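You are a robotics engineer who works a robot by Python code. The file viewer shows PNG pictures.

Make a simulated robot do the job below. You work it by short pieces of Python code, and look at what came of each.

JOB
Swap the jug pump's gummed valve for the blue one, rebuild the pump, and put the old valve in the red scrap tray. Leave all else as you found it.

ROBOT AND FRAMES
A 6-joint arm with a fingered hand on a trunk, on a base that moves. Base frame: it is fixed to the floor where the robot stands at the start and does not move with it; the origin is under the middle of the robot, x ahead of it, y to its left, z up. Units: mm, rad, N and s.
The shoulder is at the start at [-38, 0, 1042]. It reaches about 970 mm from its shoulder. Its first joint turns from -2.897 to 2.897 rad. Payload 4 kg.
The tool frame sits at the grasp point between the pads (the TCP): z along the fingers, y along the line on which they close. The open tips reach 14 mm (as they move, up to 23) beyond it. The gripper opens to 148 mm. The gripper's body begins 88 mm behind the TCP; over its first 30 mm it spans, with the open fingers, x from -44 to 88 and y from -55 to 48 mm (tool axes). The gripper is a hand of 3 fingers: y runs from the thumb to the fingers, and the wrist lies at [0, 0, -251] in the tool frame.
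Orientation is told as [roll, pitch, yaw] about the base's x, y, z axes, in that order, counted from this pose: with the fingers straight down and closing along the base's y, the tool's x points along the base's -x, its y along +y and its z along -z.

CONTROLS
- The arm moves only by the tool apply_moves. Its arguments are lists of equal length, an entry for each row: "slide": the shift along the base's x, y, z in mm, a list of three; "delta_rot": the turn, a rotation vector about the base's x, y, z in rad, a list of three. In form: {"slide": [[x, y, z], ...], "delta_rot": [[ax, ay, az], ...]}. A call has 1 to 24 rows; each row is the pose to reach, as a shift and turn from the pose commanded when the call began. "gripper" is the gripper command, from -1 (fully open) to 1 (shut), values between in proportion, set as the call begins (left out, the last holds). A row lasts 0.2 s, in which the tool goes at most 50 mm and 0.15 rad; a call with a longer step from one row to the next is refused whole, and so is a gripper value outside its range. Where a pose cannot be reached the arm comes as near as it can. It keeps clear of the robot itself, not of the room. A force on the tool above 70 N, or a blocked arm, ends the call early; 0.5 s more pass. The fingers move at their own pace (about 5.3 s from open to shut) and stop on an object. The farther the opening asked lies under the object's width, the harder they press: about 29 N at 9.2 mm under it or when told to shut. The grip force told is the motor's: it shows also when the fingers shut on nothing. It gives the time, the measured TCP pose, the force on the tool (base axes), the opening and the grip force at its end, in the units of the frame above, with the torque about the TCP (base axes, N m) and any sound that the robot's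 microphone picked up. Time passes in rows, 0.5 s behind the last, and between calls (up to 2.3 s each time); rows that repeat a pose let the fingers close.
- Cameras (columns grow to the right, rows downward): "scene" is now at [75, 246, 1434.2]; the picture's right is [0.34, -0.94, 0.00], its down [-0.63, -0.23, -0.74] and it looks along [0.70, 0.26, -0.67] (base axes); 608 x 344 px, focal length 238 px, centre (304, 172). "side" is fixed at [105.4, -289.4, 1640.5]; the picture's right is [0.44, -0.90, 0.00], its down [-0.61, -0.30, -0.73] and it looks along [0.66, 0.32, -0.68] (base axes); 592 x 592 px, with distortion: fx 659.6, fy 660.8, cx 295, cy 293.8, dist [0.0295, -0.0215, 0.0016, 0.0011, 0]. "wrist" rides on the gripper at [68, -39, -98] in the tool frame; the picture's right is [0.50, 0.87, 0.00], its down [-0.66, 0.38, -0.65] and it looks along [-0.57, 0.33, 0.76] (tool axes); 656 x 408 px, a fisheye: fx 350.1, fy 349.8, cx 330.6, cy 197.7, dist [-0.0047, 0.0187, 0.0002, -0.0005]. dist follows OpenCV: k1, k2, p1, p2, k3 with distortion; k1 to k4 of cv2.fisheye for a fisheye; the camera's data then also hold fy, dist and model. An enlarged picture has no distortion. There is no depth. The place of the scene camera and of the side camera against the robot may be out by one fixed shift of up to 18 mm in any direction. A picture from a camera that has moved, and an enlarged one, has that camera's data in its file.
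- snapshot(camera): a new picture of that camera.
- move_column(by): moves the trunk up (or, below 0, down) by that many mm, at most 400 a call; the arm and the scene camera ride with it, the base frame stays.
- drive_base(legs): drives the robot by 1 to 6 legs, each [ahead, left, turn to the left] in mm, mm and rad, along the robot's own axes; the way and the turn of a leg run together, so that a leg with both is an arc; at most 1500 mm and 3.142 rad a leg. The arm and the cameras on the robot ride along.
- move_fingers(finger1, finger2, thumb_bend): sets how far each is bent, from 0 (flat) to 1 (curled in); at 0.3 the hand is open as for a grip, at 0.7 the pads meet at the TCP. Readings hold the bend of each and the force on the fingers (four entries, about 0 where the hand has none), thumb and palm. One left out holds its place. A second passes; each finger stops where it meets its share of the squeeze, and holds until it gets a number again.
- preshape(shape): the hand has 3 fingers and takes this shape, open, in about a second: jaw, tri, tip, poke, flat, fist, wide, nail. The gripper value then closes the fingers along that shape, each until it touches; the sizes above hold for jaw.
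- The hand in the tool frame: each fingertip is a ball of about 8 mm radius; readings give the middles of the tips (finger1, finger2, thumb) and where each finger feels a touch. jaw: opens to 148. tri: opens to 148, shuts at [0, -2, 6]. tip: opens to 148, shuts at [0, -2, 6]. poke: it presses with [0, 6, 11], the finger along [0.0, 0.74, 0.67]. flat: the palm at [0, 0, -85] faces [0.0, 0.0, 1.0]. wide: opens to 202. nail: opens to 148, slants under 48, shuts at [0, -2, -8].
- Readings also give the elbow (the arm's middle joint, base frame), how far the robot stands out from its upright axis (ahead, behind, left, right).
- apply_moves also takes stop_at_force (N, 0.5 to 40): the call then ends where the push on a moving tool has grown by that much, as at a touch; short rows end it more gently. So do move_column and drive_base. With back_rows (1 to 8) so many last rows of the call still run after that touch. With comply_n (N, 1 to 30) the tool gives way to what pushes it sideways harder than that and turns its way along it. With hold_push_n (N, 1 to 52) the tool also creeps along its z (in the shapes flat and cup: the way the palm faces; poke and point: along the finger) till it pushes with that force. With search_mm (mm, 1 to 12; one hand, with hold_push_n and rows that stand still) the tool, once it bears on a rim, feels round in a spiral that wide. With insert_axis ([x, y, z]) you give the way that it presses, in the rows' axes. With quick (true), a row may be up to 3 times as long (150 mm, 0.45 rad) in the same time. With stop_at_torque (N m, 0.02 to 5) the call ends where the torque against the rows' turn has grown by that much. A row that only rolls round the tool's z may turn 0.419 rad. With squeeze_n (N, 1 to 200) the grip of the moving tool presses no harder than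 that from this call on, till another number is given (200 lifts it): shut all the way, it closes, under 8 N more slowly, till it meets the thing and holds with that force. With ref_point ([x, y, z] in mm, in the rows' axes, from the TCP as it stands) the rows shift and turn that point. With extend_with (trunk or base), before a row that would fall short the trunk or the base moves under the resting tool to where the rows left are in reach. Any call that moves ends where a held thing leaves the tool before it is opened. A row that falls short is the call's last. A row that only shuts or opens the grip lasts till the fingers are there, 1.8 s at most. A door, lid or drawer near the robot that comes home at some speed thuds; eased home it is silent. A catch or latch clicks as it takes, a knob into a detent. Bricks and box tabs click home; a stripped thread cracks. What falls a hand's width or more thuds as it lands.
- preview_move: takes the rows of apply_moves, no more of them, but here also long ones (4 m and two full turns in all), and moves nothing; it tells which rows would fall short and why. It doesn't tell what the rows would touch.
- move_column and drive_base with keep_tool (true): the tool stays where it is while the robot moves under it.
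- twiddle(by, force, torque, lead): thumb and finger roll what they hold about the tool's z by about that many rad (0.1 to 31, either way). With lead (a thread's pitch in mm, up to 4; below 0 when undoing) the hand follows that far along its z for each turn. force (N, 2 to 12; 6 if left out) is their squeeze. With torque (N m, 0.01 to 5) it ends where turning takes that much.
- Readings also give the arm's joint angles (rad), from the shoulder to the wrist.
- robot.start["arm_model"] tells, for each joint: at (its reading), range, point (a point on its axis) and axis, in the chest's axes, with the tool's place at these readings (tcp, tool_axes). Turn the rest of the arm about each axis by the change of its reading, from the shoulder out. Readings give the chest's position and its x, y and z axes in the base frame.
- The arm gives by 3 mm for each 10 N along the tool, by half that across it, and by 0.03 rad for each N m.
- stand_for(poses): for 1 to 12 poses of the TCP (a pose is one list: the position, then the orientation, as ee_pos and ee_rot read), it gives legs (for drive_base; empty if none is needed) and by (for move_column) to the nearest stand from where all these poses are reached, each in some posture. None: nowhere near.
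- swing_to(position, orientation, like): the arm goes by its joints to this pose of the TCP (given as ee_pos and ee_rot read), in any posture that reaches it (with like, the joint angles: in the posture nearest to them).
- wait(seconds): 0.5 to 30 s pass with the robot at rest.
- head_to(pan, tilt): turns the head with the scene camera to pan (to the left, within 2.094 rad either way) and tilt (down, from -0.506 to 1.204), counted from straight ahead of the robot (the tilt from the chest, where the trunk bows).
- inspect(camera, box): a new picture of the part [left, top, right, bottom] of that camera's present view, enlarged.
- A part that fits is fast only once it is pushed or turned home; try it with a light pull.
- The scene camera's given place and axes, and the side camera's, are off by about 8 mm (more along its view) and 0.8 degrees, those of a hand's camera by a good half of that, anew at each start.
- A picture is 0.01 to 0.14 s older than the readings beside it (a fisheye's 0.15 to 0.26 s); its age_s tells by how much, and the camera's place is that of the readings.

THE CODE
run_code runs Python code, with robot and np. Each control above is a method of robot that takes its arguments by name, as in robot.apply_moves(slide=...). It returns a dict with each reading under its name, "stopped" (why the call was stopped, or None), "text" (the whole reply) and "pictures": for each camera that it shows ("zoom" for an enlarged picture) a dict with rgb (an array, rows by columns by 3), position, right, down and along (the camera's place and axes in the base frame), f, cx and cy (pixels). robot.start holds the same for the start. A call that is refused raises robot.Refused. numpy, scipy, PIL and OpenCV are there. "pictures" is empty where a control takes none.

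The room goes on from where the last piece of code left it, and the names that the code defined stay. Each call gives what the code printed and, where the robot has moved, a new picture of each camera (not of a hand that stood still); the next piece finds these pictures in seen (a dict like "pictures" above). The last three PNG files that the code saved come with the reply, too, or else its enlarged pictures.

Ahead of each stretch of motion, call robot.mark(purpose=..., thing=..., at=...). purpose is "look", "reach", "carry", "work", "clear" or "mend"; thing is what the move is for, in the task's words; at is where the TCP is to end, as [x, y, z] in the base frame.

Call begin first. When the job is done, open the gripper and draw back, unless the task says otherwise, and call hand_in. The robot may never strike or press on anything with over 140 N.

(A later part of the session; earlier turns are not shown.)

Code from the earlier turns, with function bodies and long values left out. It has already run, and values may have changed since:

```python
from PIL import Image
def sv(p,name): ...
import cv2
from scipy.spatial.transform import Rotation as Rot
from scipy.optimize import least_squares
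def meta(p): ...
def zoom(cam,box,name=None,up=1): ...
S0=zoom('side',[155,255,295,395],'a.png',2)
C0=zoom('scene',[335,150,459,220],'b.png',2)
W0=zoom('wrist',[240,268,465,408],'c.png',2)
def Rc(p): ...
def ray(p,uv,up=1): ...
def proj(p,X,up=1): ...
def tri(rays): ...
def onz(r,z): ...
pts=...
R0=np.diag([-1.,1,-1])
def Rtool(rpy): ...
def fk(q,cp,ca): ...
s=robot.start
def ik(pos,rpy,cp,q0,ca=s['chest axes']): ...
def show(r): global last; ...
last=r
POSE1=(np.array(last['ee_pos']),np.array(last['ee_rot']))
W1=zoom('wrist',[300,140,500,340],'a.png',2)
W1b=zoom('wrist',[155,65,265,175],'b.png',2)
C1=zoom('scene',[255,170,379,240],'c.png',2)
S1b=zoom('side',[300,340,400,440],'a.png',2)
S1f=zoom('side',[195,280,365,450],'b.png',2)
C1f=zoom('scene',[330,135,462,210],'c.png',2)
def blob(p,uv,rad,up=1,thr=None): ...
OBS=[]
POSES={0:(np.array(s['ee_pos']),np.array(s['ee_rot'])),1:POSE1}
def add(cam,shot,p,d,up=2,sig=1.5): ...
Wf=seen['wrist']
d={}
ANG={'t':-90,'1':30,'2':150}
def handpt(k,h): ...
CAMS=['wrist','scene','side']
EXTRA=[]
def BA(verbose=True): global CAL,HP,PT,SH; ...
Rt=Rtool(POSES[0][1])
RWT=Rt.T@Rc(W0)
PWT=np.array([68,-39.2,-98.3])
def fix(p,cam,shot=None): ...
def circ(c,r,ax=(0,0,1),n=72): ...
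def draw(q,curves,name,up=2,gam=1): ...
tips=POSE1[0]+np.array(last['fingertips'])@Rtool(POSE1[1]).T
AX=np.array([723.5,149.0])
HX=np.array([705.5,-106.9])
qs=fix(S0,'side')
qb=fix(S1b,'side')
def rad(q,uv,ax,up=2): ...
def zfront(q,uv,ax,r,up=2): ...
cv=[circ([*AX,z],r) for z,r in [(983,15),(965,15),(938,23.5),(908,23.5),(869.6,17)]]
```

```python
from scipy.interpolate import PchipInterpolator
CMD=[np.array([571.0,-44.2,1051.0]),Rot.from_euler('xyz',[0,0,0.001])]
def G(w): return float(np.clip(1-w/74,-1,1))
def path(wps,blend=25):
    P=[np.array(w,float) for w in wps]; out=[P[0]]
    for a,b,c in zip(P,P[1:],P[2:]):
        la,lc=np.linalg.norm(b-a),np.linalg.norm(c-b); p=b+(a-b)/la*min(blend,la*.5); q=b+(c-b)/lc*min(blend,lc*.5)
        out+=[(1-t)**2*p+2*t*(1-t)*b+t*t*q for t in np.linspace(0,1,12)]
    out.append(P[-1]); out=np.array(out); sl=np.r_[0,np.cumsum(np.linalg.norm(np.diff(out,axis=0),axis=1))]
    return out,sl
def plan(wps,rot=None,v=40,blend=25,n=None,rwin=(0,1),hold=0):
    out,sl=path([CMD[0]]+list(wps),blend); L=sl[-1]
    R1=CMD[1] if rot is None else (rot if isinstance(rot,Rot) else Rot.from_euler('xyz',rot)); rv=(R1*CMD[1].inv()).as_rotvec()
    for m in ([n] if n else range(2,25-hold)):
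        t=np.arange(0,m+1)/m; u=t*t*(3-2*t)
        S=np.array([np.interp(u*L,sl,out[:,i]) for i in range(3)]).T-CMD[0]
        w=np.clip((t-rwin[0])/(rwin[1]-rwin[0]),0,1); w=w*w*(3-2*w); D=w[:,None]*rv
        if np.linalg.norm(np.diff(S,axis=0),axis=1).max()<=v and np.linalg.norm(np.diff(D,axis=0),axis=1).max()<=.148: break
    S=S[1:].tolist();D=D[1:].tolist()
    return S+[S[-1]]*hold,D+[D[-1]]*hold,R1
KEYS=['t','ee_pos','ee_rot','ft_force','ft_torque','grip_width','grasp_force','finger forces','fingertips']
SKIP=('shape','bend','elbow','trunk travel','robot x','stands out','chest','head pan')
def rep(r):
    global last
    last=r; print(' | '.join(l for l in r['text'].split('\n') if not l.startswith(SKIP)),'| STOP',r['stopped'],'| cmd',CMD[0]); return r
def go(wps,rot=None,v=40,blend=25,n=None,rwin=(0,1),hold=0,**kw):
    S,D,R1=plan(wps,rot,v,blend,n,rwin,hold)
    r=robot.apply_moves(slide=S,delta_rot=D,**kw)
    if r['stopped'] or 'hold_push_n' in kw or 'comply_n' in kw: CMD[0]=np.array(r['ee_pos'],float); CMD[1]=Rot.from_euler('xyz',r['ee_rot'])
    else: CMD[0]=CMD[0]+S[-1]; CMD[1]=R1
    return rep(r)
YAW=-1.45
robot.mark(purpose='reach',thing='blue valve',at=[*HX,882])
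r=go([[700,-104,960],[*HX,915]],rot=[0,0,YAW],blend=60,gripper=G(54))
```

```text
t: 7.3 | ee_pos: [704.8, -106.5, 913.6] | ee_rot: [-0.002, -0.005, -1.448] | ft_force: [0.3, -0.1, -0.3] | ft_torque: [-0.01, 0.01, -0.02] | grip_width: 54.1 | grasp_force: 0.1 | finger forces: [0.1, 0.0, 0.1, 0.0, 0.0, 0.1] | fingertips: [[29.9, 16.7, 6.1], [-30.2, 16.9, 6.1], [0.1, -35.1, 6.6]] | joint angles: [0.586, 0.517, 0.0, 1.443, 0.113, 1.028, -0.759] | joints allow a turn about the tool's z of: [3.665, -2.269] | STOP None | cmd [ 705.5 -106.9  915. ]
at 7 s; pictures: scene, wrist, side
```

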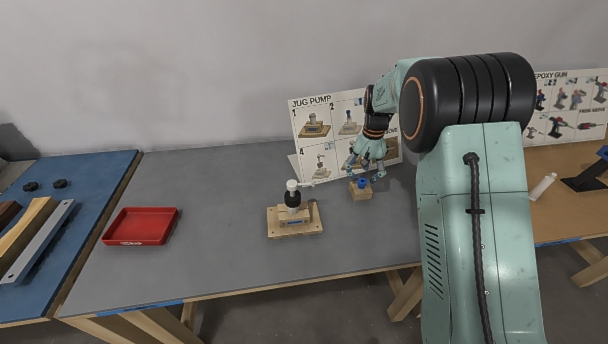

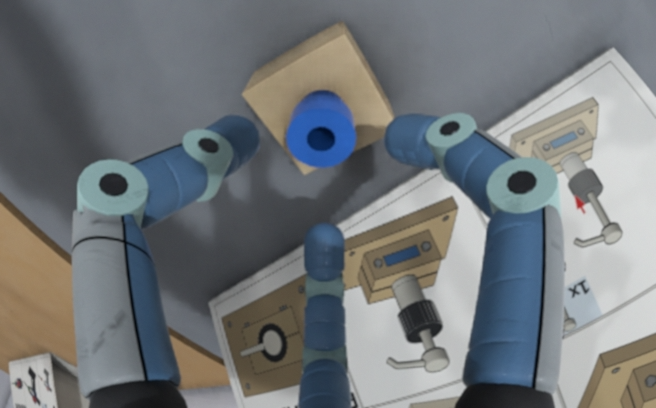

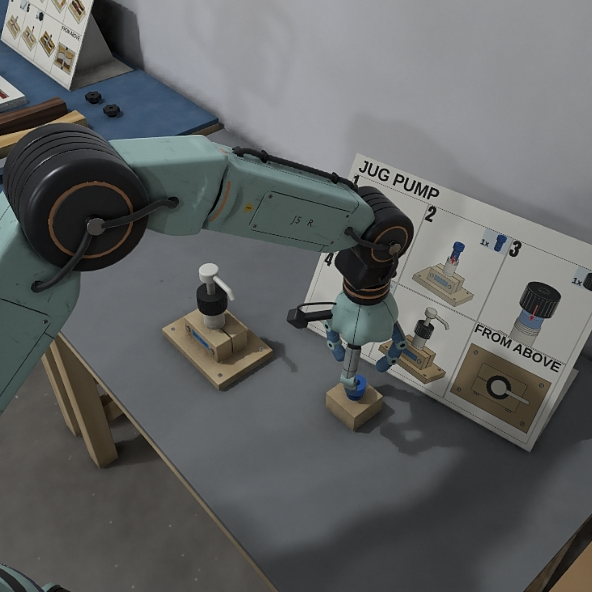

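```python
def pose_from_cam(p):
    R=Rc(p)@RWT.T; return p['position']-R@PWT, Rot.from_matrix(R@R0.T).as_euler('xyz')
W2=zoom('wrist',[230,10,410,190],'a.png',2)
S2=zoom('side',[300,310,420,430],'b.png',2)
C2=zoom('scene',[315,145,417,203],'c.png',2)
print(pose_from_cam(W2),pose_from_cam(seen['wrist']),pose_from_cam(last['pictures']['wrist']) if last['pictures'] else None)
for k in ['blue','hFR','hBR','hFL','hBL']: print(k,proj(fix(W2,'wrist'),PT[k],2),proj(fix(C2,'scene'),PT[k],2))
print(meta(C2))
```

```text
(array([ 704.531, -108.444,  914.392]), array([-0.   , -0.004, -1.448])) (array([ 704.531, -108.444,  914.392]), array([-0.   , -0.004, -1.448])) None
blue [[718.293 986.953]] [[566.082 426.366]]
hFR [[180.399 672.287]] [[686.913 561.309]]
hBR [[ 606.413 1212.293]] [[613.274 413.016]]
hFL [[873.968 237.076]] [[480.64  585.357]]
hBL [[1218.855  913.687]] [[416.823 434.855]]
{'position': array([ 316.6,  355.5, 1432.4]), 'right': array([-0.522, -0.853,  0.   ]), 'down': array([-0.581,  0.355, -0.732]), 'along': array([ 0.625, -0.382, -0.681]), 'f': 1412.3, 'cx': -63.7, 'cy': 160.1, 'age_s': 0.032}
at 7 s; pictures: a.png, b.png, c.png
```

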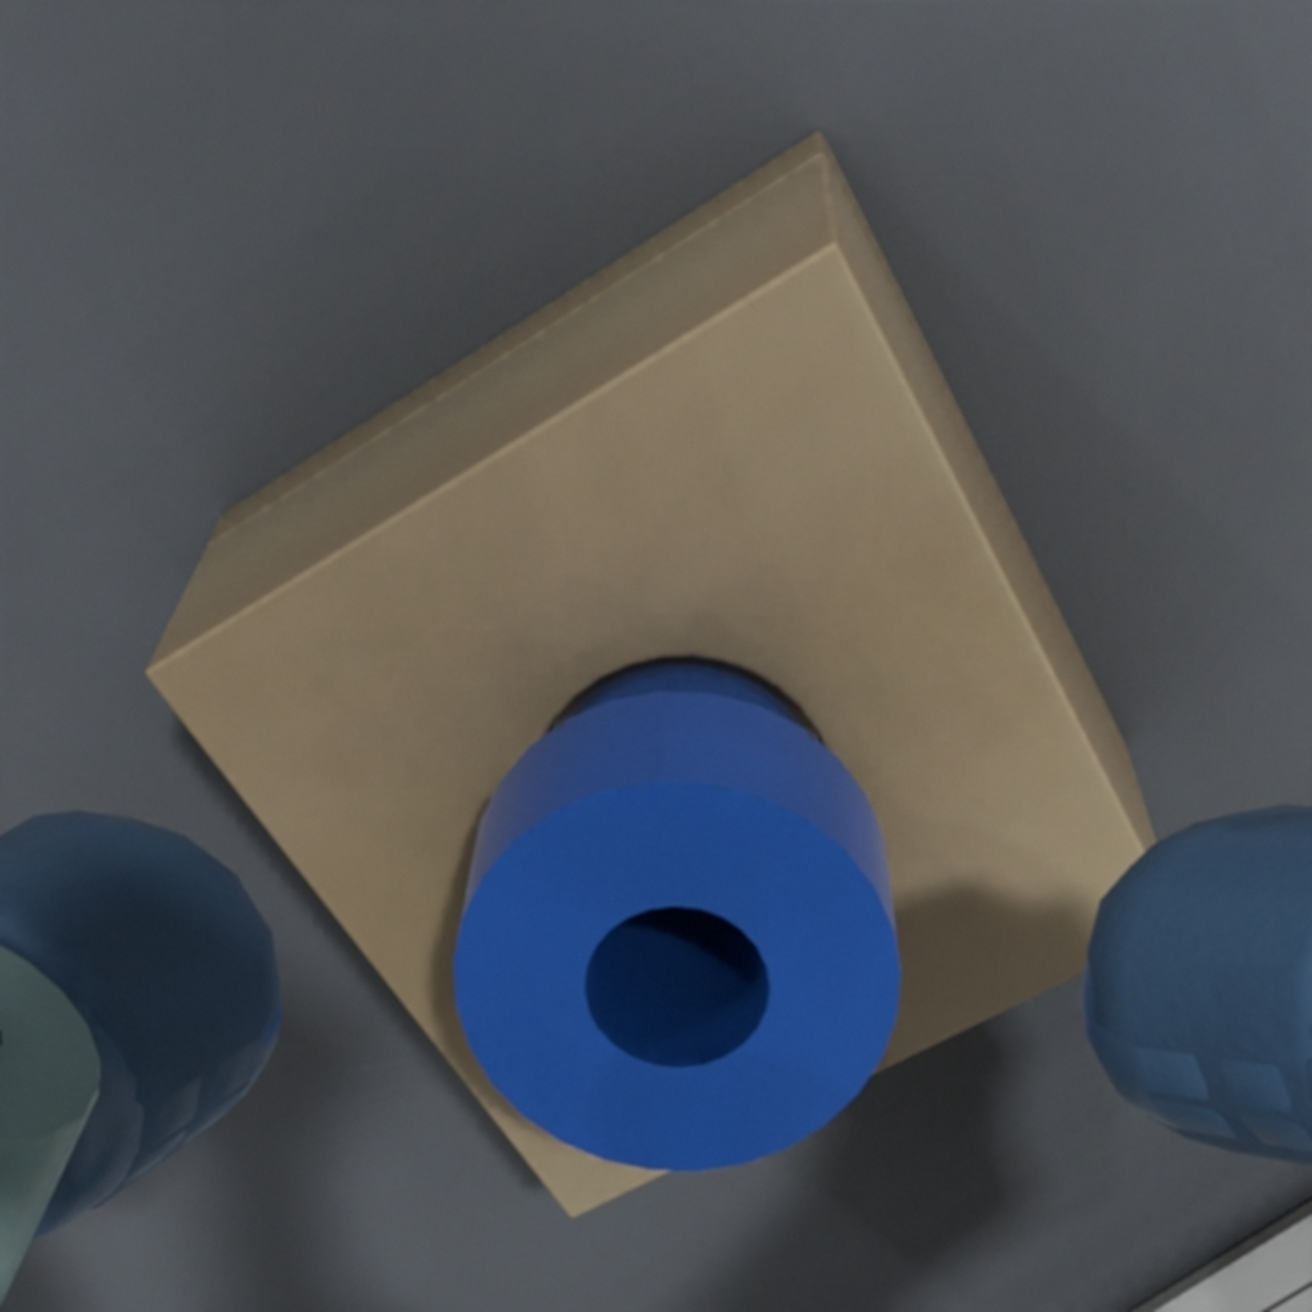

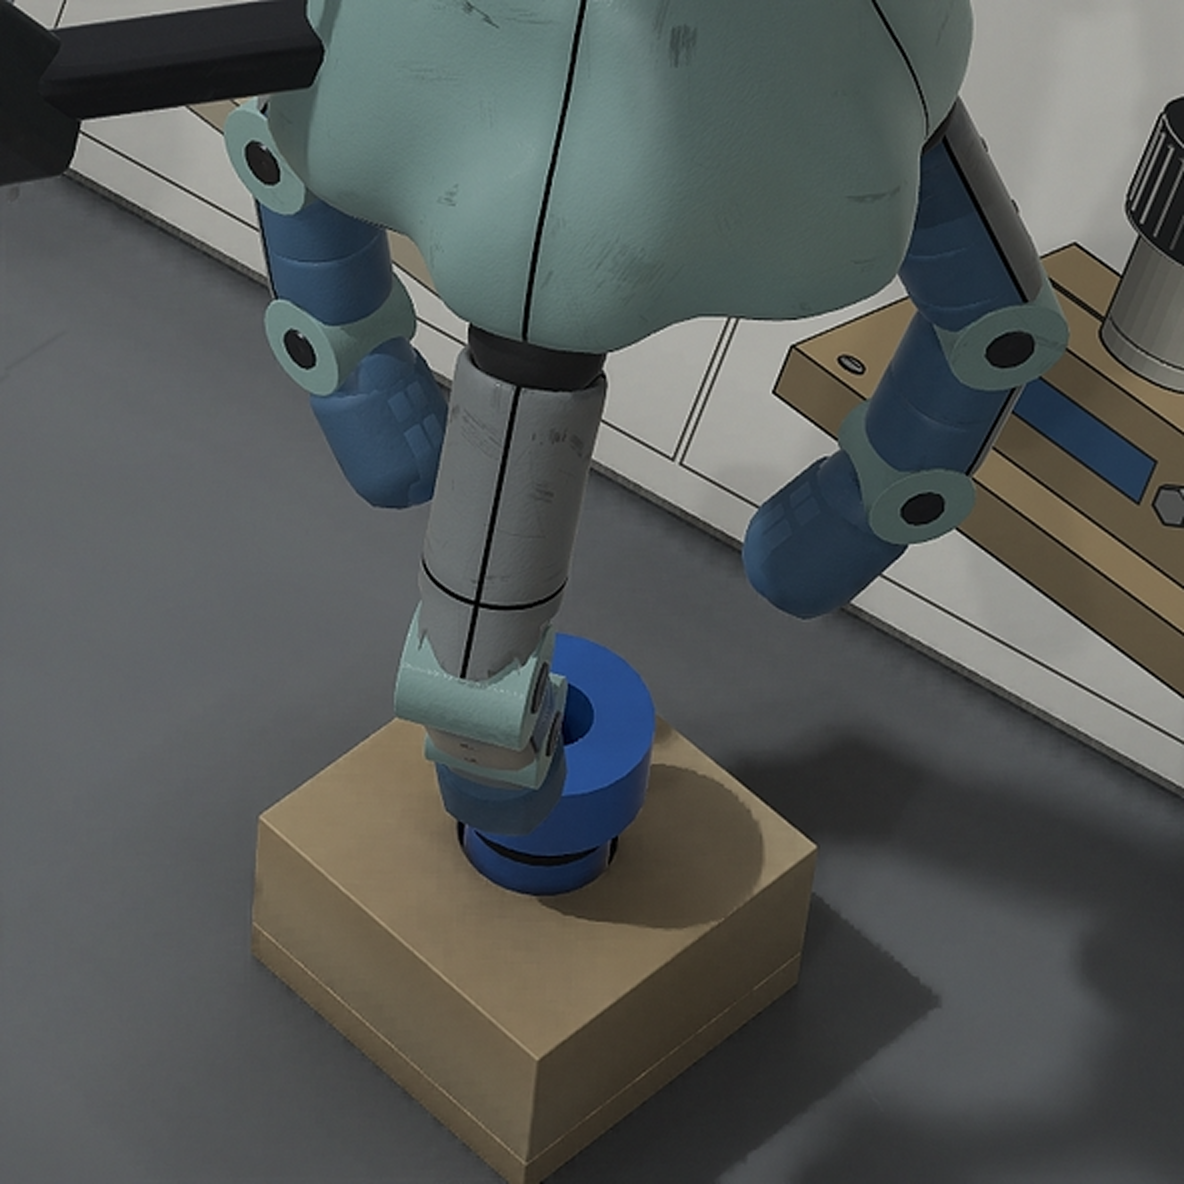

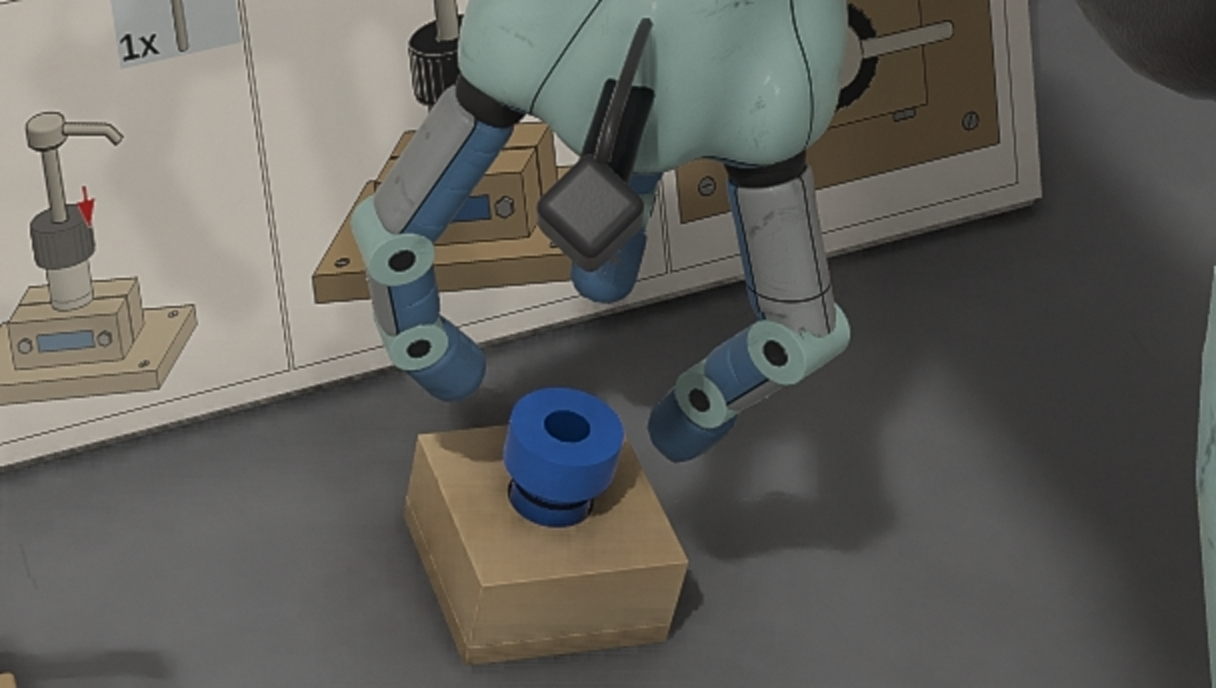

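```python
def meanpose(p):
    a,e=pose_from_cam(p); return (a+np.array(last['ee_pos'])+CMD[0])/3,(e+np.array(last['ee_rot']))/2
POSES[2]=meanpose(W2); POSES[1]=(np.array([570.9,-44.1,1051.0]),POSE1[1])
add('wrist',2,W2,{'blue':(678,987),'hFR':(147,671),'hBR':(574,1217),'hFL':(835,244)},2,2)
add('side',2,S2,{'H_1_P_-':(262,163),'H_1_D_-':(299,349),'H_2_P_+':(1009,350),'H_2_D_+':(922,509)},2,2.5)
add('scene',2,C2,{'H_1_P_-':(401,260),'H_1_D_-':(419,348),'H_t_P_+':(775,353),'H_t_D_+':(699,400)},2,1.5)
add('scene',2,C2,{'blue':(567,426),'hFR':(687,561),'hFL':(482,585),'hBL':(418,435)},2,1.5)
d={}
for k,uv in {'H_t_P_+':(113,184),'H_t_D_+':(208,145),'H_1_P_-':(521,182),'H_1_D_-':(450,128)}.items():
    d[k],n=blob(seen['wrist'],uv,17 if 'P' in k else 13); print(k,d[k],n)
add('wrist',2,seen['wrist'],d,1,.7)
def BA(verbose=True):
    global CAL,PT,SH,HP,TP
    names=sorted({o[2] for o in OBS if not o[2].startswith('H_')}); shots=sorted({(o[0],o[1]) for o in OBS if o[0]!='side'}); hs=sorted({o[1] for o in OBS if o[2].startswith('H_')})
    X0=[PT[n] if n in PT else tri([(o[3],o[4]@o[5]) for o in OBS if o[2]==n])[0] for n in names]
    x0=np.r_[np.zeros(21),[65,9,-44,60,8,-12]*len(hs),np.zeros(6*len(shots)),np.ravel(X0)]; a=21+6*len(hs); b=a+6*len(shots)
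    def un(x):
        return {c:x[6*i:6*i+6] for i,c in enumerate(CAMS)},x[18:21],{k:x[21+6*i:27+6*i] for i,k in enumerate(hs)},{k:x[a+6*i:a+6+6*i] for i,k in enumerate(shots)},{n:x[b+3*i:][:3] for i,n in enumerate(names)}
    def f(x,det=False):
        global TP
        cal,odo,h,sh,P=un(x); res=[]
        Rm={c:Rot.from_rotvec(cal[c][3:]/1000).as_matrix() for c in CAMS}; Rs={k:Rot.from_rotvec(v[3:]/1000).as_matrix() for k,v in sh.items()}
        Ro=Rot.from_rotvec([0,0,odo[2]/1000]).as_matrix()
        TP={st:(POSES[st][0]+sh[(c,st)][:3],Rs[(c,st)]@Rtool(POSES[st][1])) for c,st in shots if c=='wrist'}
        for c,st,k,o,R,d,sg in OBS:
            if c=='wrist': o=TP[st][0]+TP[st][1]@PWT; R=TP[st][1]@RWT
            o2=o+R@cal[c][:3]; R2=R@Rm[c]
            if c=='scene': o2=o2+sh[(c,st)][:3]; R2=Rs[(c,st)]@R2
            if st==0 and c!='side': o2=Ro@o2+[odo[0],odo[1],0]; R2=Ro@R2
            X=P[k] if k in P else TP[st][0]+TP[st][1]@handpt(k,h[st])
            v=R2.T@(X-o2)
            e=(v/np.linalg.norm(v)-d)/sg; res.append(e)
            if det and np.linalg.norm(e)>2: print(c,st,k,round(np.linalg.norm(e),1))
        res+= [cal['wrist']/[4,4,5,8,8,8],cal['scene']/[12,12,14,14,14,14],cal['side']/[12,12,14,14,14,14],odo/[3,3,3]]
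        res+= [v/([.6,.6,.6,1.5,1.5,1.5] if k[0]=='wrist' else [.3,.3,.3,.5,.5,.5]) for k,v in sh.items()]
        for g in (['scrFL','scrFR','scrBR','scrBL'],['hFR','hBR','hFL','hBL'],['blkFR','blkFL','blkBR'],['plFRtop','plBRtop','plFLtop'],['plFRbot','hFRb']):
            z=np.array([P[n][2] for n in g]); res.append((z-z.mean())/(.3 if len(g)<4 else .1))
        res.append((P['hFR']-P['hFRb'])[:2]/.2)
        res.append((P['headtop']-(P['scrFL']+P['scrBR'])/2)[:2]/.5)
        res.append((P['scrFL']+P['scrBR']-P['scrFR']-P['scrBL'])[:2]/.1)
        for e in EXTRA: res.append(np.atleast_1d(e(P)))
        return np.concatenate(res)
    r=least_squares(f,x0); r=least_squares(f,r.x,loss='soft_l1',f_scale=2); f(r.x,True)
    CAL,odo,HP,SH,PT=un(r.x); sd=un(np.sqrt(np.diag(np.linalg.inv(r.jac.T@r.jac))))
    print('cost',r.cost,len(OBS),'odo',odo,'hand',HP)
    for c in CAMS: print(c,CAL[c],sd[0][c])
    for st in TP: print('tool',st,TP[st][0],Rot.from_matrix(TP[st][1]@R0.T).as_euler('xyz'),SH[('wrist',st)])
    for n in (names if verbose else ['blue','headtop','hFRb']): print(n,PT[n],sd[4][n])
    print('pump axis',(PT['scrFL']+PT['scrBR']+PT['scrFR']+PT['scrBL'])/4,'holder',(PT['hFL']+PT['hBR']+PT['hFR']+PT['hBL'])/4)
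BA(False)
tips=TP[2][0]+np.array(last['fingertips'])@TP[2][1].T
q=fix(S2,'side'); draw(q,[circ(t,8,t-q['position']) for t in tips],'a.png')
```

```text
H_t_P_+ (np.float64(113.11627906976744), np.float64(184.12209302325581)) 516
H_t_D_+ (np.float64(208.7982456140351), np.float64(145.35087719298247)) 228
H_1_P_- (np.float64(521.1431297709923), np.float64(181.9770992366412)) 524
H_1_D_- (np.float64(449.29064039408865), np.float64(127.86699507389164)) 203
scene 2 H_1_D_- 7.6
scene 2 H_t_D_+ 8.5
wrist 2 H_t_P_+ 11.0
wrist 2 H_t_D_+ 22.5
wrist 2 H_1_P_- 2.7
wrist 2 H_1_D_- 8.0
cost 165.11426132554885 110 odo [-2.815 -1.567 -0.461] hand {1: array([ 67.261,   8.932, -45.333,  79.311,   8.422, -13.289]), 2: array([ 59.746,   8.24 , -40.159,  47.991,  10.908, -11.116])}
wrist [ 1.813 -2.774 -2.434  4.125  6.164  7.566] [0.272 2.81  3.242 1.556 1.883 1.127]
scene [-2.33  -8.457  0.76   5.276 -0.317 -2.304] [1.835 3.413 3.287 2.048 2.339 1.539]
side [10.03   2.439 -4.52  -2.315  0.429 -3.859] [1.774 3.477 3.378 1.845 1.984 1.465]
tool 0 [ 318.409 -245.028 1050.505] [-0. -0. -0.] [-0.091  0.272  0.205 -0.034 -0.293  0.845]
tool 1 [ 570.243  -44.135 1051.061] [-0.  0. -0.] [-0.657 -0.035  0.061 -0.042  0.152 -1.102]
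tool 2 [ 705.369 -107.353  914.048] [-0.002 -0.005 -1.448] [ 0.425 -0.071 -0.283 -0.07   0.498  0.524]
blue [ 703.719 -107.103  877.942] [0.616 0.524 4.37 ]
headtop [722.558 148.361 985.29 ] [0.859 0.817 4.365]
hFRb [ 664.578 -123.379  815.566] [0.602 0.542 4.404]
pump axis [722.298 148.455 831.539] holder [ 703.957 -107.042  849.412]
at 7 s; pictures: a.png
```

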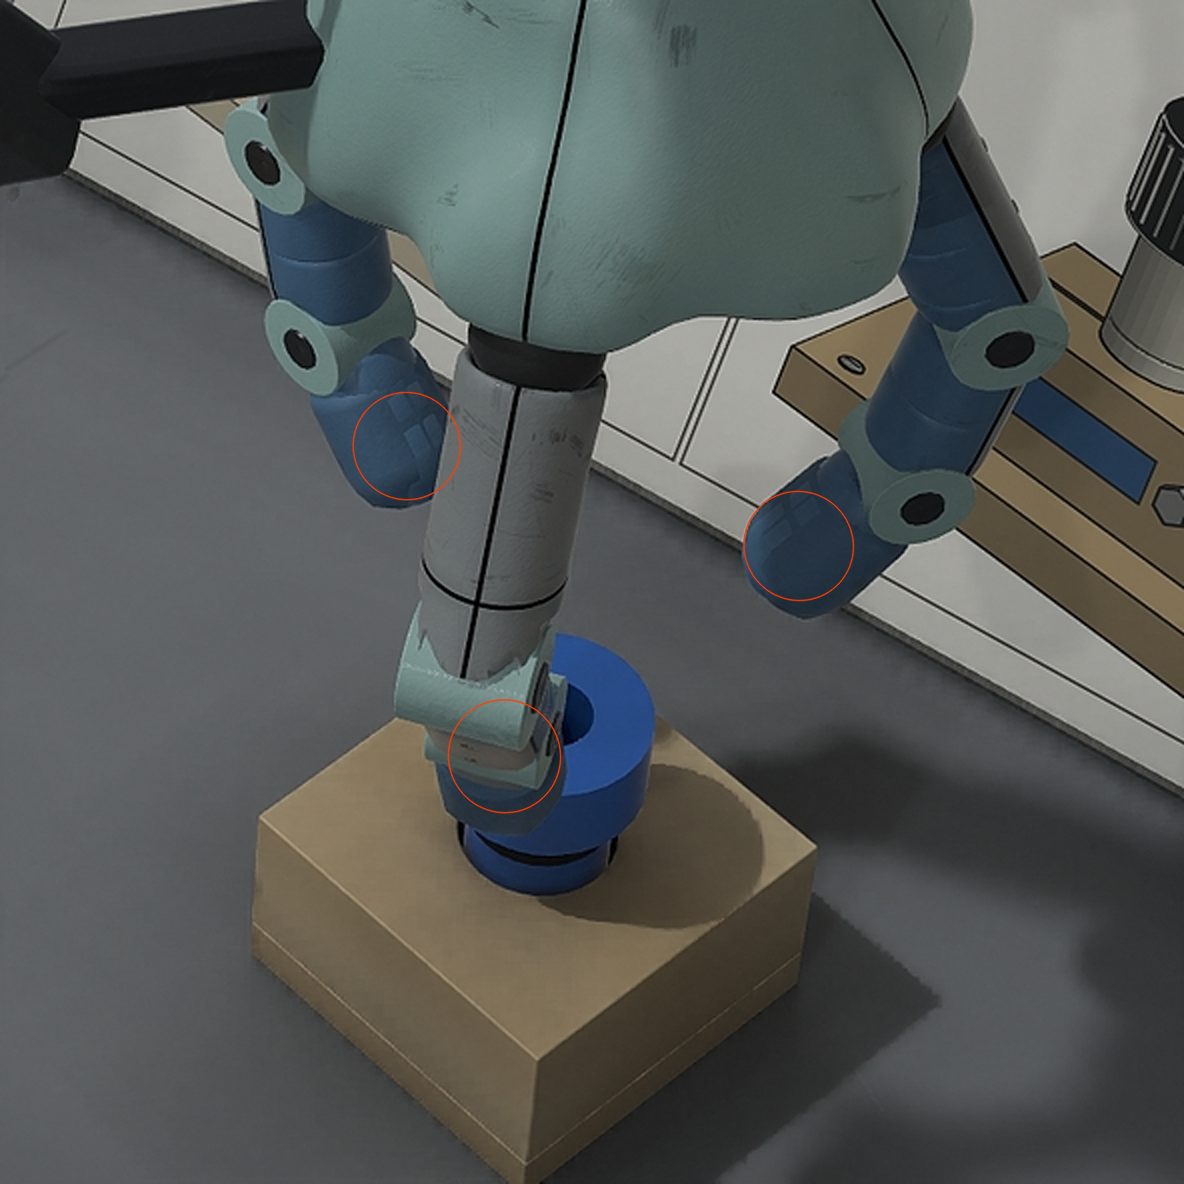

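```python
OBS[:]=[o for o in OBS if not (o[1]==2 and o[2].startswith('H_t'))]
BA(False)
HX=((PT['hFL']+PT['hBR']+PT['hFR']+PT['hBL'])/4)[:2]; AX=((PT['scrFL']+PT['scrBR']+PT['scrFR']+PT['scrBL'])/4)[:2]
assert np.linalg.norm(HX-[704,-107])<2.5
robot.mark(purpose='reach',thing='blue valve',at=[*HX,877.5])
r=go([[*HX,877.5]],v=16,gripper=G(42))
r=go([CMD[0]],n=5,gripper=1,squeeze_n=15)
zoom('side',[300,320,410,430],'a.png');zoom('scene',[315,150,417,208],'b.png');
```

```text
cost 23.520540870760332 106 odo [-2.8   -1.71  -0.537] hand {1: array([ 67.337,   9.007, -45.319,  79.402,   8.452, -13.196]), 2: array([ 59.453,   8.219, -39.76 ,  50.176,   7.959,  -6.671])}
wrist [ 1.699 -2.85  -2.534  4.193  7.298  7.363] [0.271 2.82  3.25  1.537 1.866 1.228]
scene [-2.458 -8.548  0.815  4.701 -0.588 -2.911] [1.859 3.423 3.29  2.06  2.35  1.574]
side [10.752  2.399 -4.865 -2.495 -0.34  -3.907] [1.789 3.478 3.379 1.828 1.996 1.509]
tool 0 [ 318.445 -245.156 1050.452] [-0. -0. -0.] [-0.055  0.144  0.152 -0.317 -0.247  0.503]
tool 1 [ 570.388  -44.204 1050.902] [-0.  0. -0.] [-0.512 -0.104 -0.098 -0.268  0.162 -1.265]
tool 2 [ 705.325 -107.176  914.264] [-0.001 -0.005 -1.448] [ 0.381  0.106 -0.067  0.188  0.233  0.541]
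blue [ 703.877 -107.08   877.513] [0.599 0.521 4.382]
headtop [722.507 148.529 985.068] [0.852 0.817 4.378]
hFRb [ 664.642 -123.364  815.164] [0.585 0.54  4.416]
pump axis [722.189 148.64  831.254] holder [ 704.076 -106.98   848.981]
t: 8.6 | ee_pos: [704.0, -106.1, 876.6] | ee_rot: [-0.002, -0.005, -1.447] | ft_force: [-0.3, 0.0, 0.1] | ft_torque: [0.01, 0.0, -0.06] | grip_width: 41.9 | grasp_force: 0.0 | finger forces: [0.0, 0.0, 0.0, 0.0, 0.0, 0.0] | fingertips: [[24.7, 14.2, 6.1], [-24.6, 13.3, 5.6], [0.1, -28.7, 6.0]] | joint angles: [0.579, 0.562, 0.0, 1.482, 0.119, 0.946, -0.764] | joints allow a turn about the tool's z of: [3.665, -2.094] | STOP None | cmd [ 704.076 -106.98   877.5  ]
t: 10.5 | ee_pos: [703.8, -106.2, 876.8] | ee_rot: [-0.002, -0.005, -1.447] | ft_force: [-0.7, -0.8, -0.1] | mean force: [-0.3, -0.07, 0.14] | ft_torque: [0.0, 0.04, 0.01] | grip_width: 26.8 | grasp_force: 15.0 | finger forces: [12.6, 12.6, 0.1, 0.0, 12.7, 0.0] | fingertips: [[18.1, 10.0, 5.2], [-17.9, 10.7, 5.1], [0.2, -19.0, 4.3]] | touch: [[12.6, 8.3, 4.9], [-13.3, 9.3, 5.2], [-1.2, -13.9, 6.2]] | joint angles: [0.579, 0.562, 0.0, 1.482, 0.119, 0.946, -0.764] | joints allow a turn about the tool's z of: [3.665, -2.094] | STOP None | cmd [ 704.076 -106.98   877.5  ]
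at 11 s; pictures: scene, wrist, side, a.png, b.png
```

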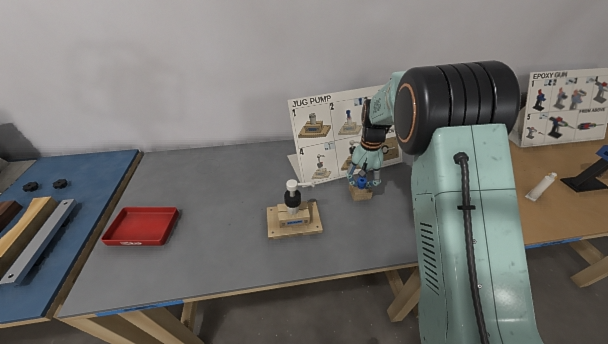

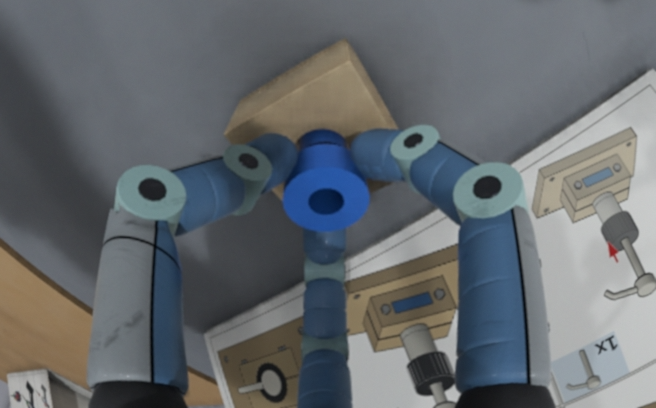

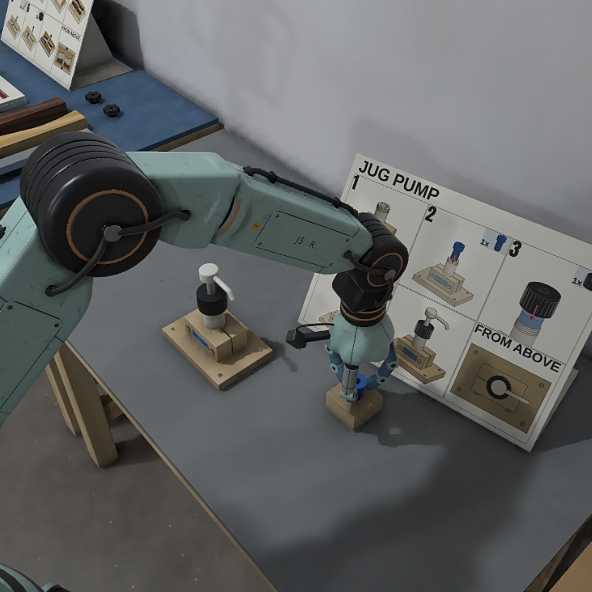

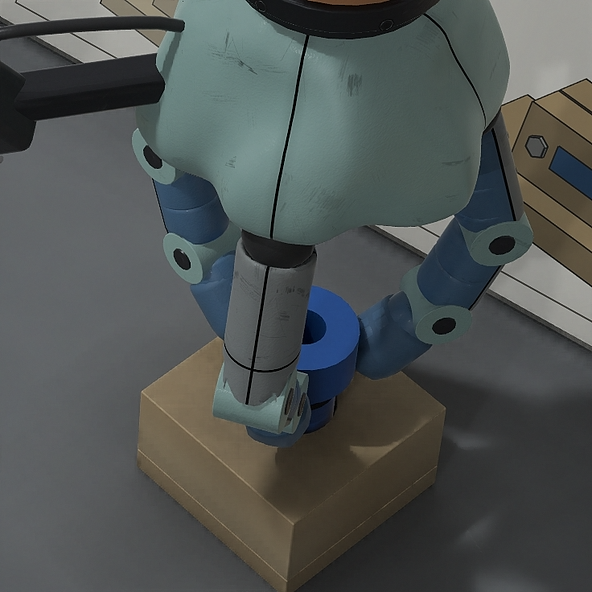

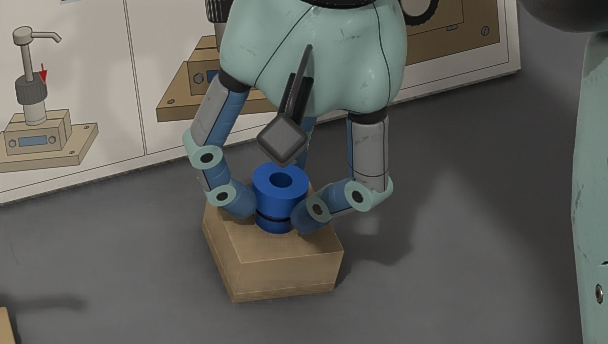

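```python
BX=np.array([620.,0.])
robot.mark(purpose='carry',thing='blue valve',at=[*BX,870])
r=go([[*HX,935],[*BX,935],[*BX,884]],v=28,blend=20)
def zat(cam,X,half,name=None,up=2):
    p=robot.snapshot(camera=cam)['pictures'][cam]; u,v=proj(fix(p,cam),X)[0]; H,W=p['rgb'].shape[:2]
    hx=half*(608/344 if cam=='scene' else 1)
    return zoom(cam,[max(u-hx,0),max(v-half,0),min(u+hx,W),min(v+half,H)],name,up)
X=CMD[0]-[0,0,25]
Wz=zat('wrist',X,75,'a.png');Sz=zat('side',X,50,'b.png');Cz=zat('scene',X,29,'c.png')
```

```text
t: 13.5 | ee_pos: [620.1, 0.9, 884.0] | ee_rot: [0.002, 0.004, -1.448] | ft_force: [-0.5, 0.3, 0.6] | ft_torque: [0.05, -0.02, 0.0] | grip_width: 26.9 | grasp_force: 15.0 | finger forces: [13.1, 13.7, 0.0, 0.0, 12.4, 0.0] | fingertips: [[18.1, 10.0, 5.2], [-18.8, 10.1, 4.8], [0.2, -19.0, 4.3]] | touch: [[12.6, 8.1, 4.8], [-14.3, 8.9, 4.7], [-1.3, -14.1, 4.7]] | joint angles: [0.483, 0.271, 0.0, 1.972, 0.131, 0.742, -0.696] | joints allow a turn about the tool's z of: [3.665, -2.269] | STOP None | cmd [620.   0. 884.]
at 13 s; pictures: scene, wrist, side, a.png, b.png, c.png
```

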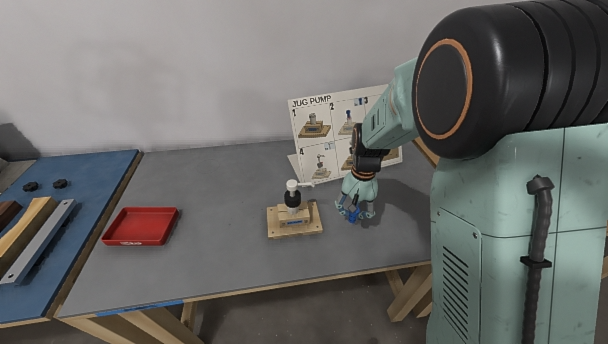

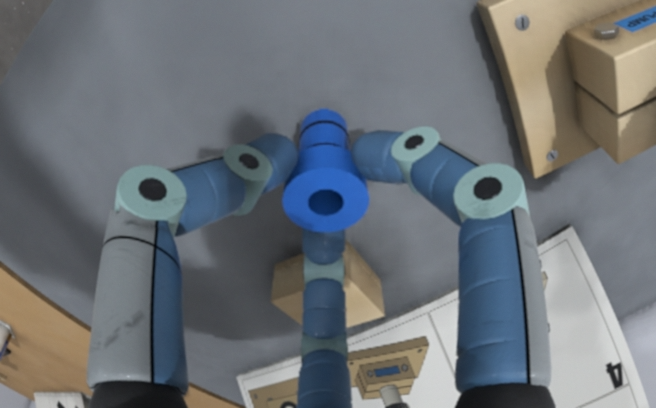

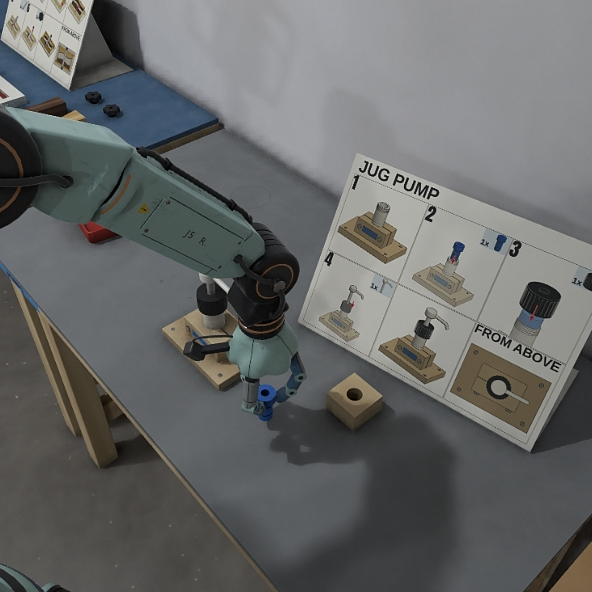

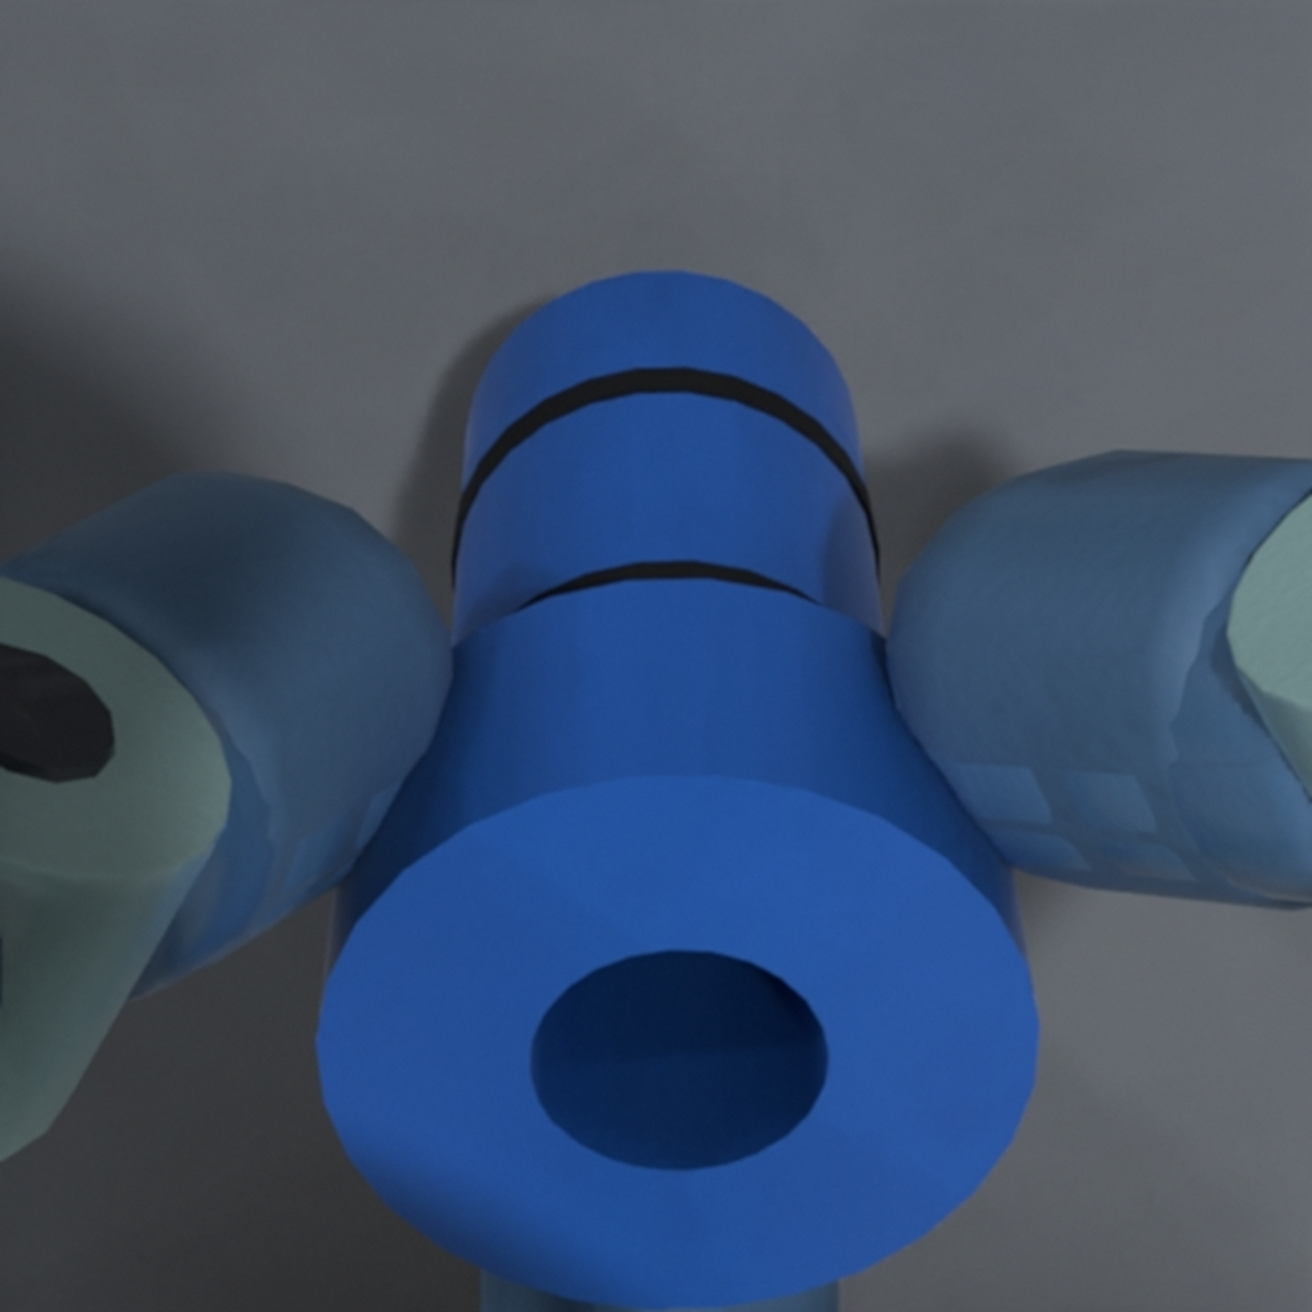

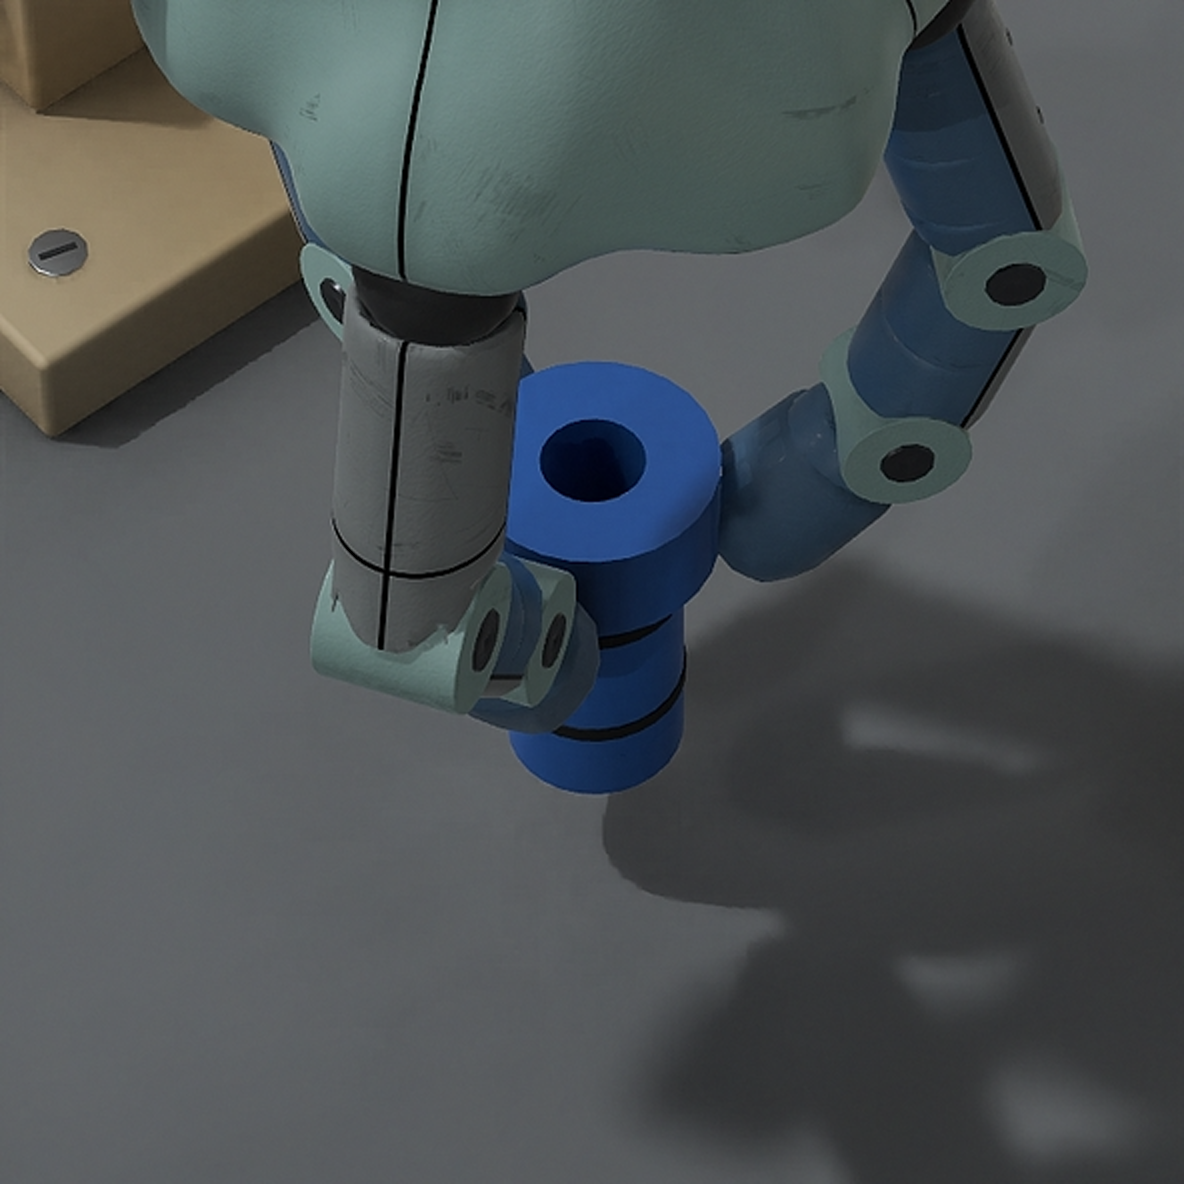

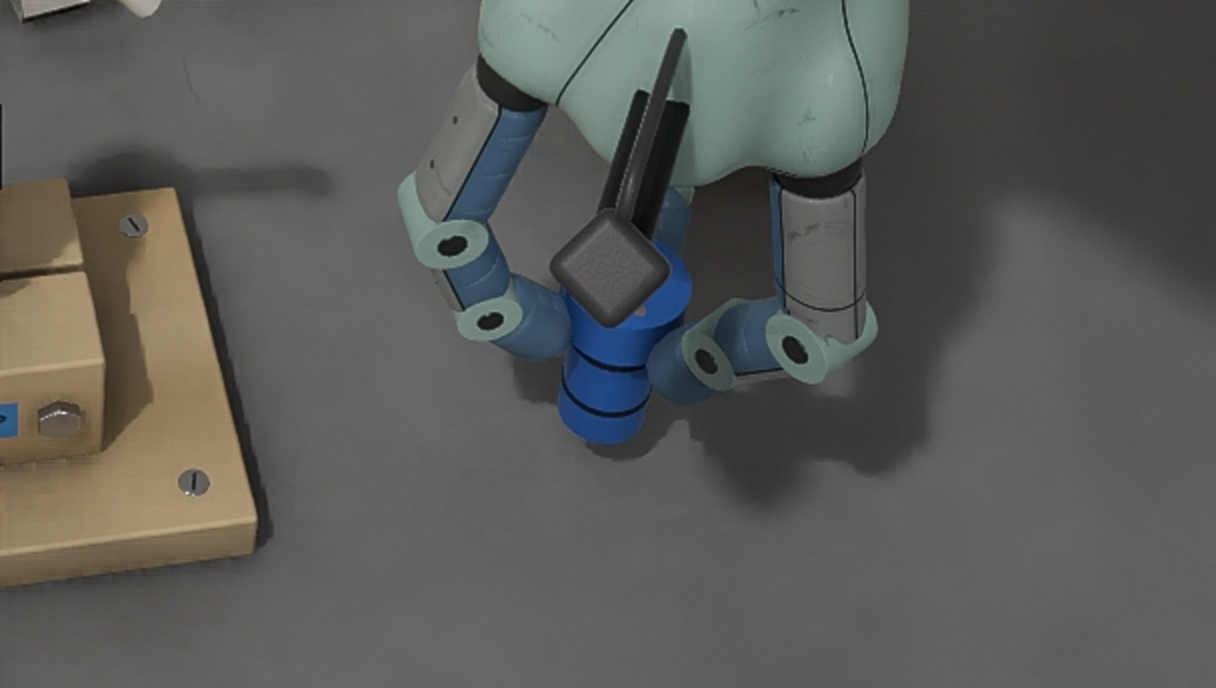

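```python
def wq(p,pos=None,R=None):
    if pos is None: pos,e=meanpose(p); R=Rtool(e)
    q=dict(p); q['position']=pos+R@PWT; q['right'],q['down'],q['along']=(R@RWT).T; return fix(q,'wrist')
def fitrev(data,p0,free={},up=2,a0=(0,0),wshift=.6,ax_sig=None):
    # data: (cam picture, is_wrist, kind, s, r, pts); s = distance below the reference point
    keys=list(free)
    def f(x):
        v=dict(zip(keys,x[8:])); a=np.array([x[3],x[4],1.]);a/=np.linalg.norm(a); res=[]
        for q,isw,kind,s_,r_,P in data:
            s_=v.get(s_,s_); r_=v.get(r_,r_); c=x[:3]-a*s_
            for uv in P:
                o,d=ray(q,uv,up); o=o+(x[5:8] if isw else 0); sg=.08 if isw else (.2 if q['position'][2]>1600 else .35)
                if kind=='pt': res+=list(np.cross(c-o,d)/sg)
                elif kind=='side': n=np.cross(d,a);n/=np.linalg.norm(n); res.append((abs((c-o)@n)-r_)/sg)
                else: X=o+d*((c-o)@a)/(d@a); res.append((np.linalg.norm(X-c)-r_)/sg*.85)
        return np.r_[res,x[5:8]/wshift,(x[3:5]-a0)/(ax_sig or 10)]
    r=least_squares(f,np.r_[p0,a0,0,0,0,list(free.values())],loss='soft_l1',f_scale=2); x=r.x
    a=np.array([x[3],x[4],1.]);a/=np.linalg.norm(a); sd=np.sqrt(np.diag(np.linalg.pinv(r.jac.T@r.jac)))
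    print('ref',x[:3],'axis',a,'wshift',x[5:8],dict(zip(keys,x[8:].round(2))),'rms',np.sqrt(np.mean(r.fun**2)).round(2),'sd',sd[:5])
    return x[:3],a,dict(zip(keys,x[8:])),x[5:8]
w,sd_,c=wq(Wz),fix(Sz,'side'),fix(Cz,'scene',2)
top,a,v,ws=fitrev([(w,1,'c',0,15.5,[(317,1045),(1039,1030),(675,774),(680,1307),(450,832),(900,830)]),(w,1,'c',0,'rb',[(532,1060),(828,1055),(680,950),(680,1169)]),
(w,1,'c','L',11,[(665,270),(540,310),(780,310)]),(w,1,'side',0,11,[(462,465),(862,460)]),
(sd_,0,'pt',0,0,[(593,460)]),(sd_,0,'c','L',11,[(597,793),(530,770),(665,768)]),(c,0,'c','L',11,[(602,444),(568,428),(636,432)])],CMD[0],{'L':56,'rb':6.4})
print('foot',top-a*v['L'])
```

```text
ref [621.039   0.612 885.734] axis [ 0.023 -0.004  1.   ] wshift [-0.039  0.149 -2.442] {'L': np.float64(51.62), 'rb': np.float64(6.4)} rms 1.21 sd [0.289 0.188 0.459 0.002 0.002]
foot [619.851   0.816 834.128]
at 13 s; pictures: none, as the robot has not moved
```

```python
def upright(a): 
    rv=np.cross(a,[0,0,1]); return Rot.from_rotvec(rv)
r=go([[*BX,862]],rot=upright(a)*CMD[1],n=10,rwin=(0,.5),stop_at_force=2)
```

```text
t: 15.7 | ee_pos: [619.1, 2.1, 867.2] | ee_rot: [0.017, -0.009, -1.447] | ft_force: [-0.2, 0.8, 1.5] | ft_torque: [0.0, 0.02, 0.0] | grip_width: 26.9 | grasp_force: 15.0 | finger forces: [14.5, 14.1, 0.0, 0.0, 12.5, 0.0] | fingertips: [[18.1, 10.0, 5.2], [-17.7, 11.2, 5.0], [0.2, -19.0, 4.3]] | touch: [[13.3, 8.5, 5.4], [-13.9, 9.0, 5.1], [-0.9, -13.3, 5.3]] | joint angles: [0.48, 0.29, 0.0, 2.004, 0.138, 0.67, -0.702] | joints allow a turn about the tool's z of: [3.665, -2.269] | stopped in row 9: the force on the tool changed by as much as was asked; the commanded pose now lies on the row's line, as far along as the tool got | STOP stopped in row 9: the force on the tool changed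 by as much as was asked; the commanded pose now lies on the row's line, as far along as the tool got | cmd [619.1   2.1 867.2]
at 16 s; pictures: scene, wrist, side
```

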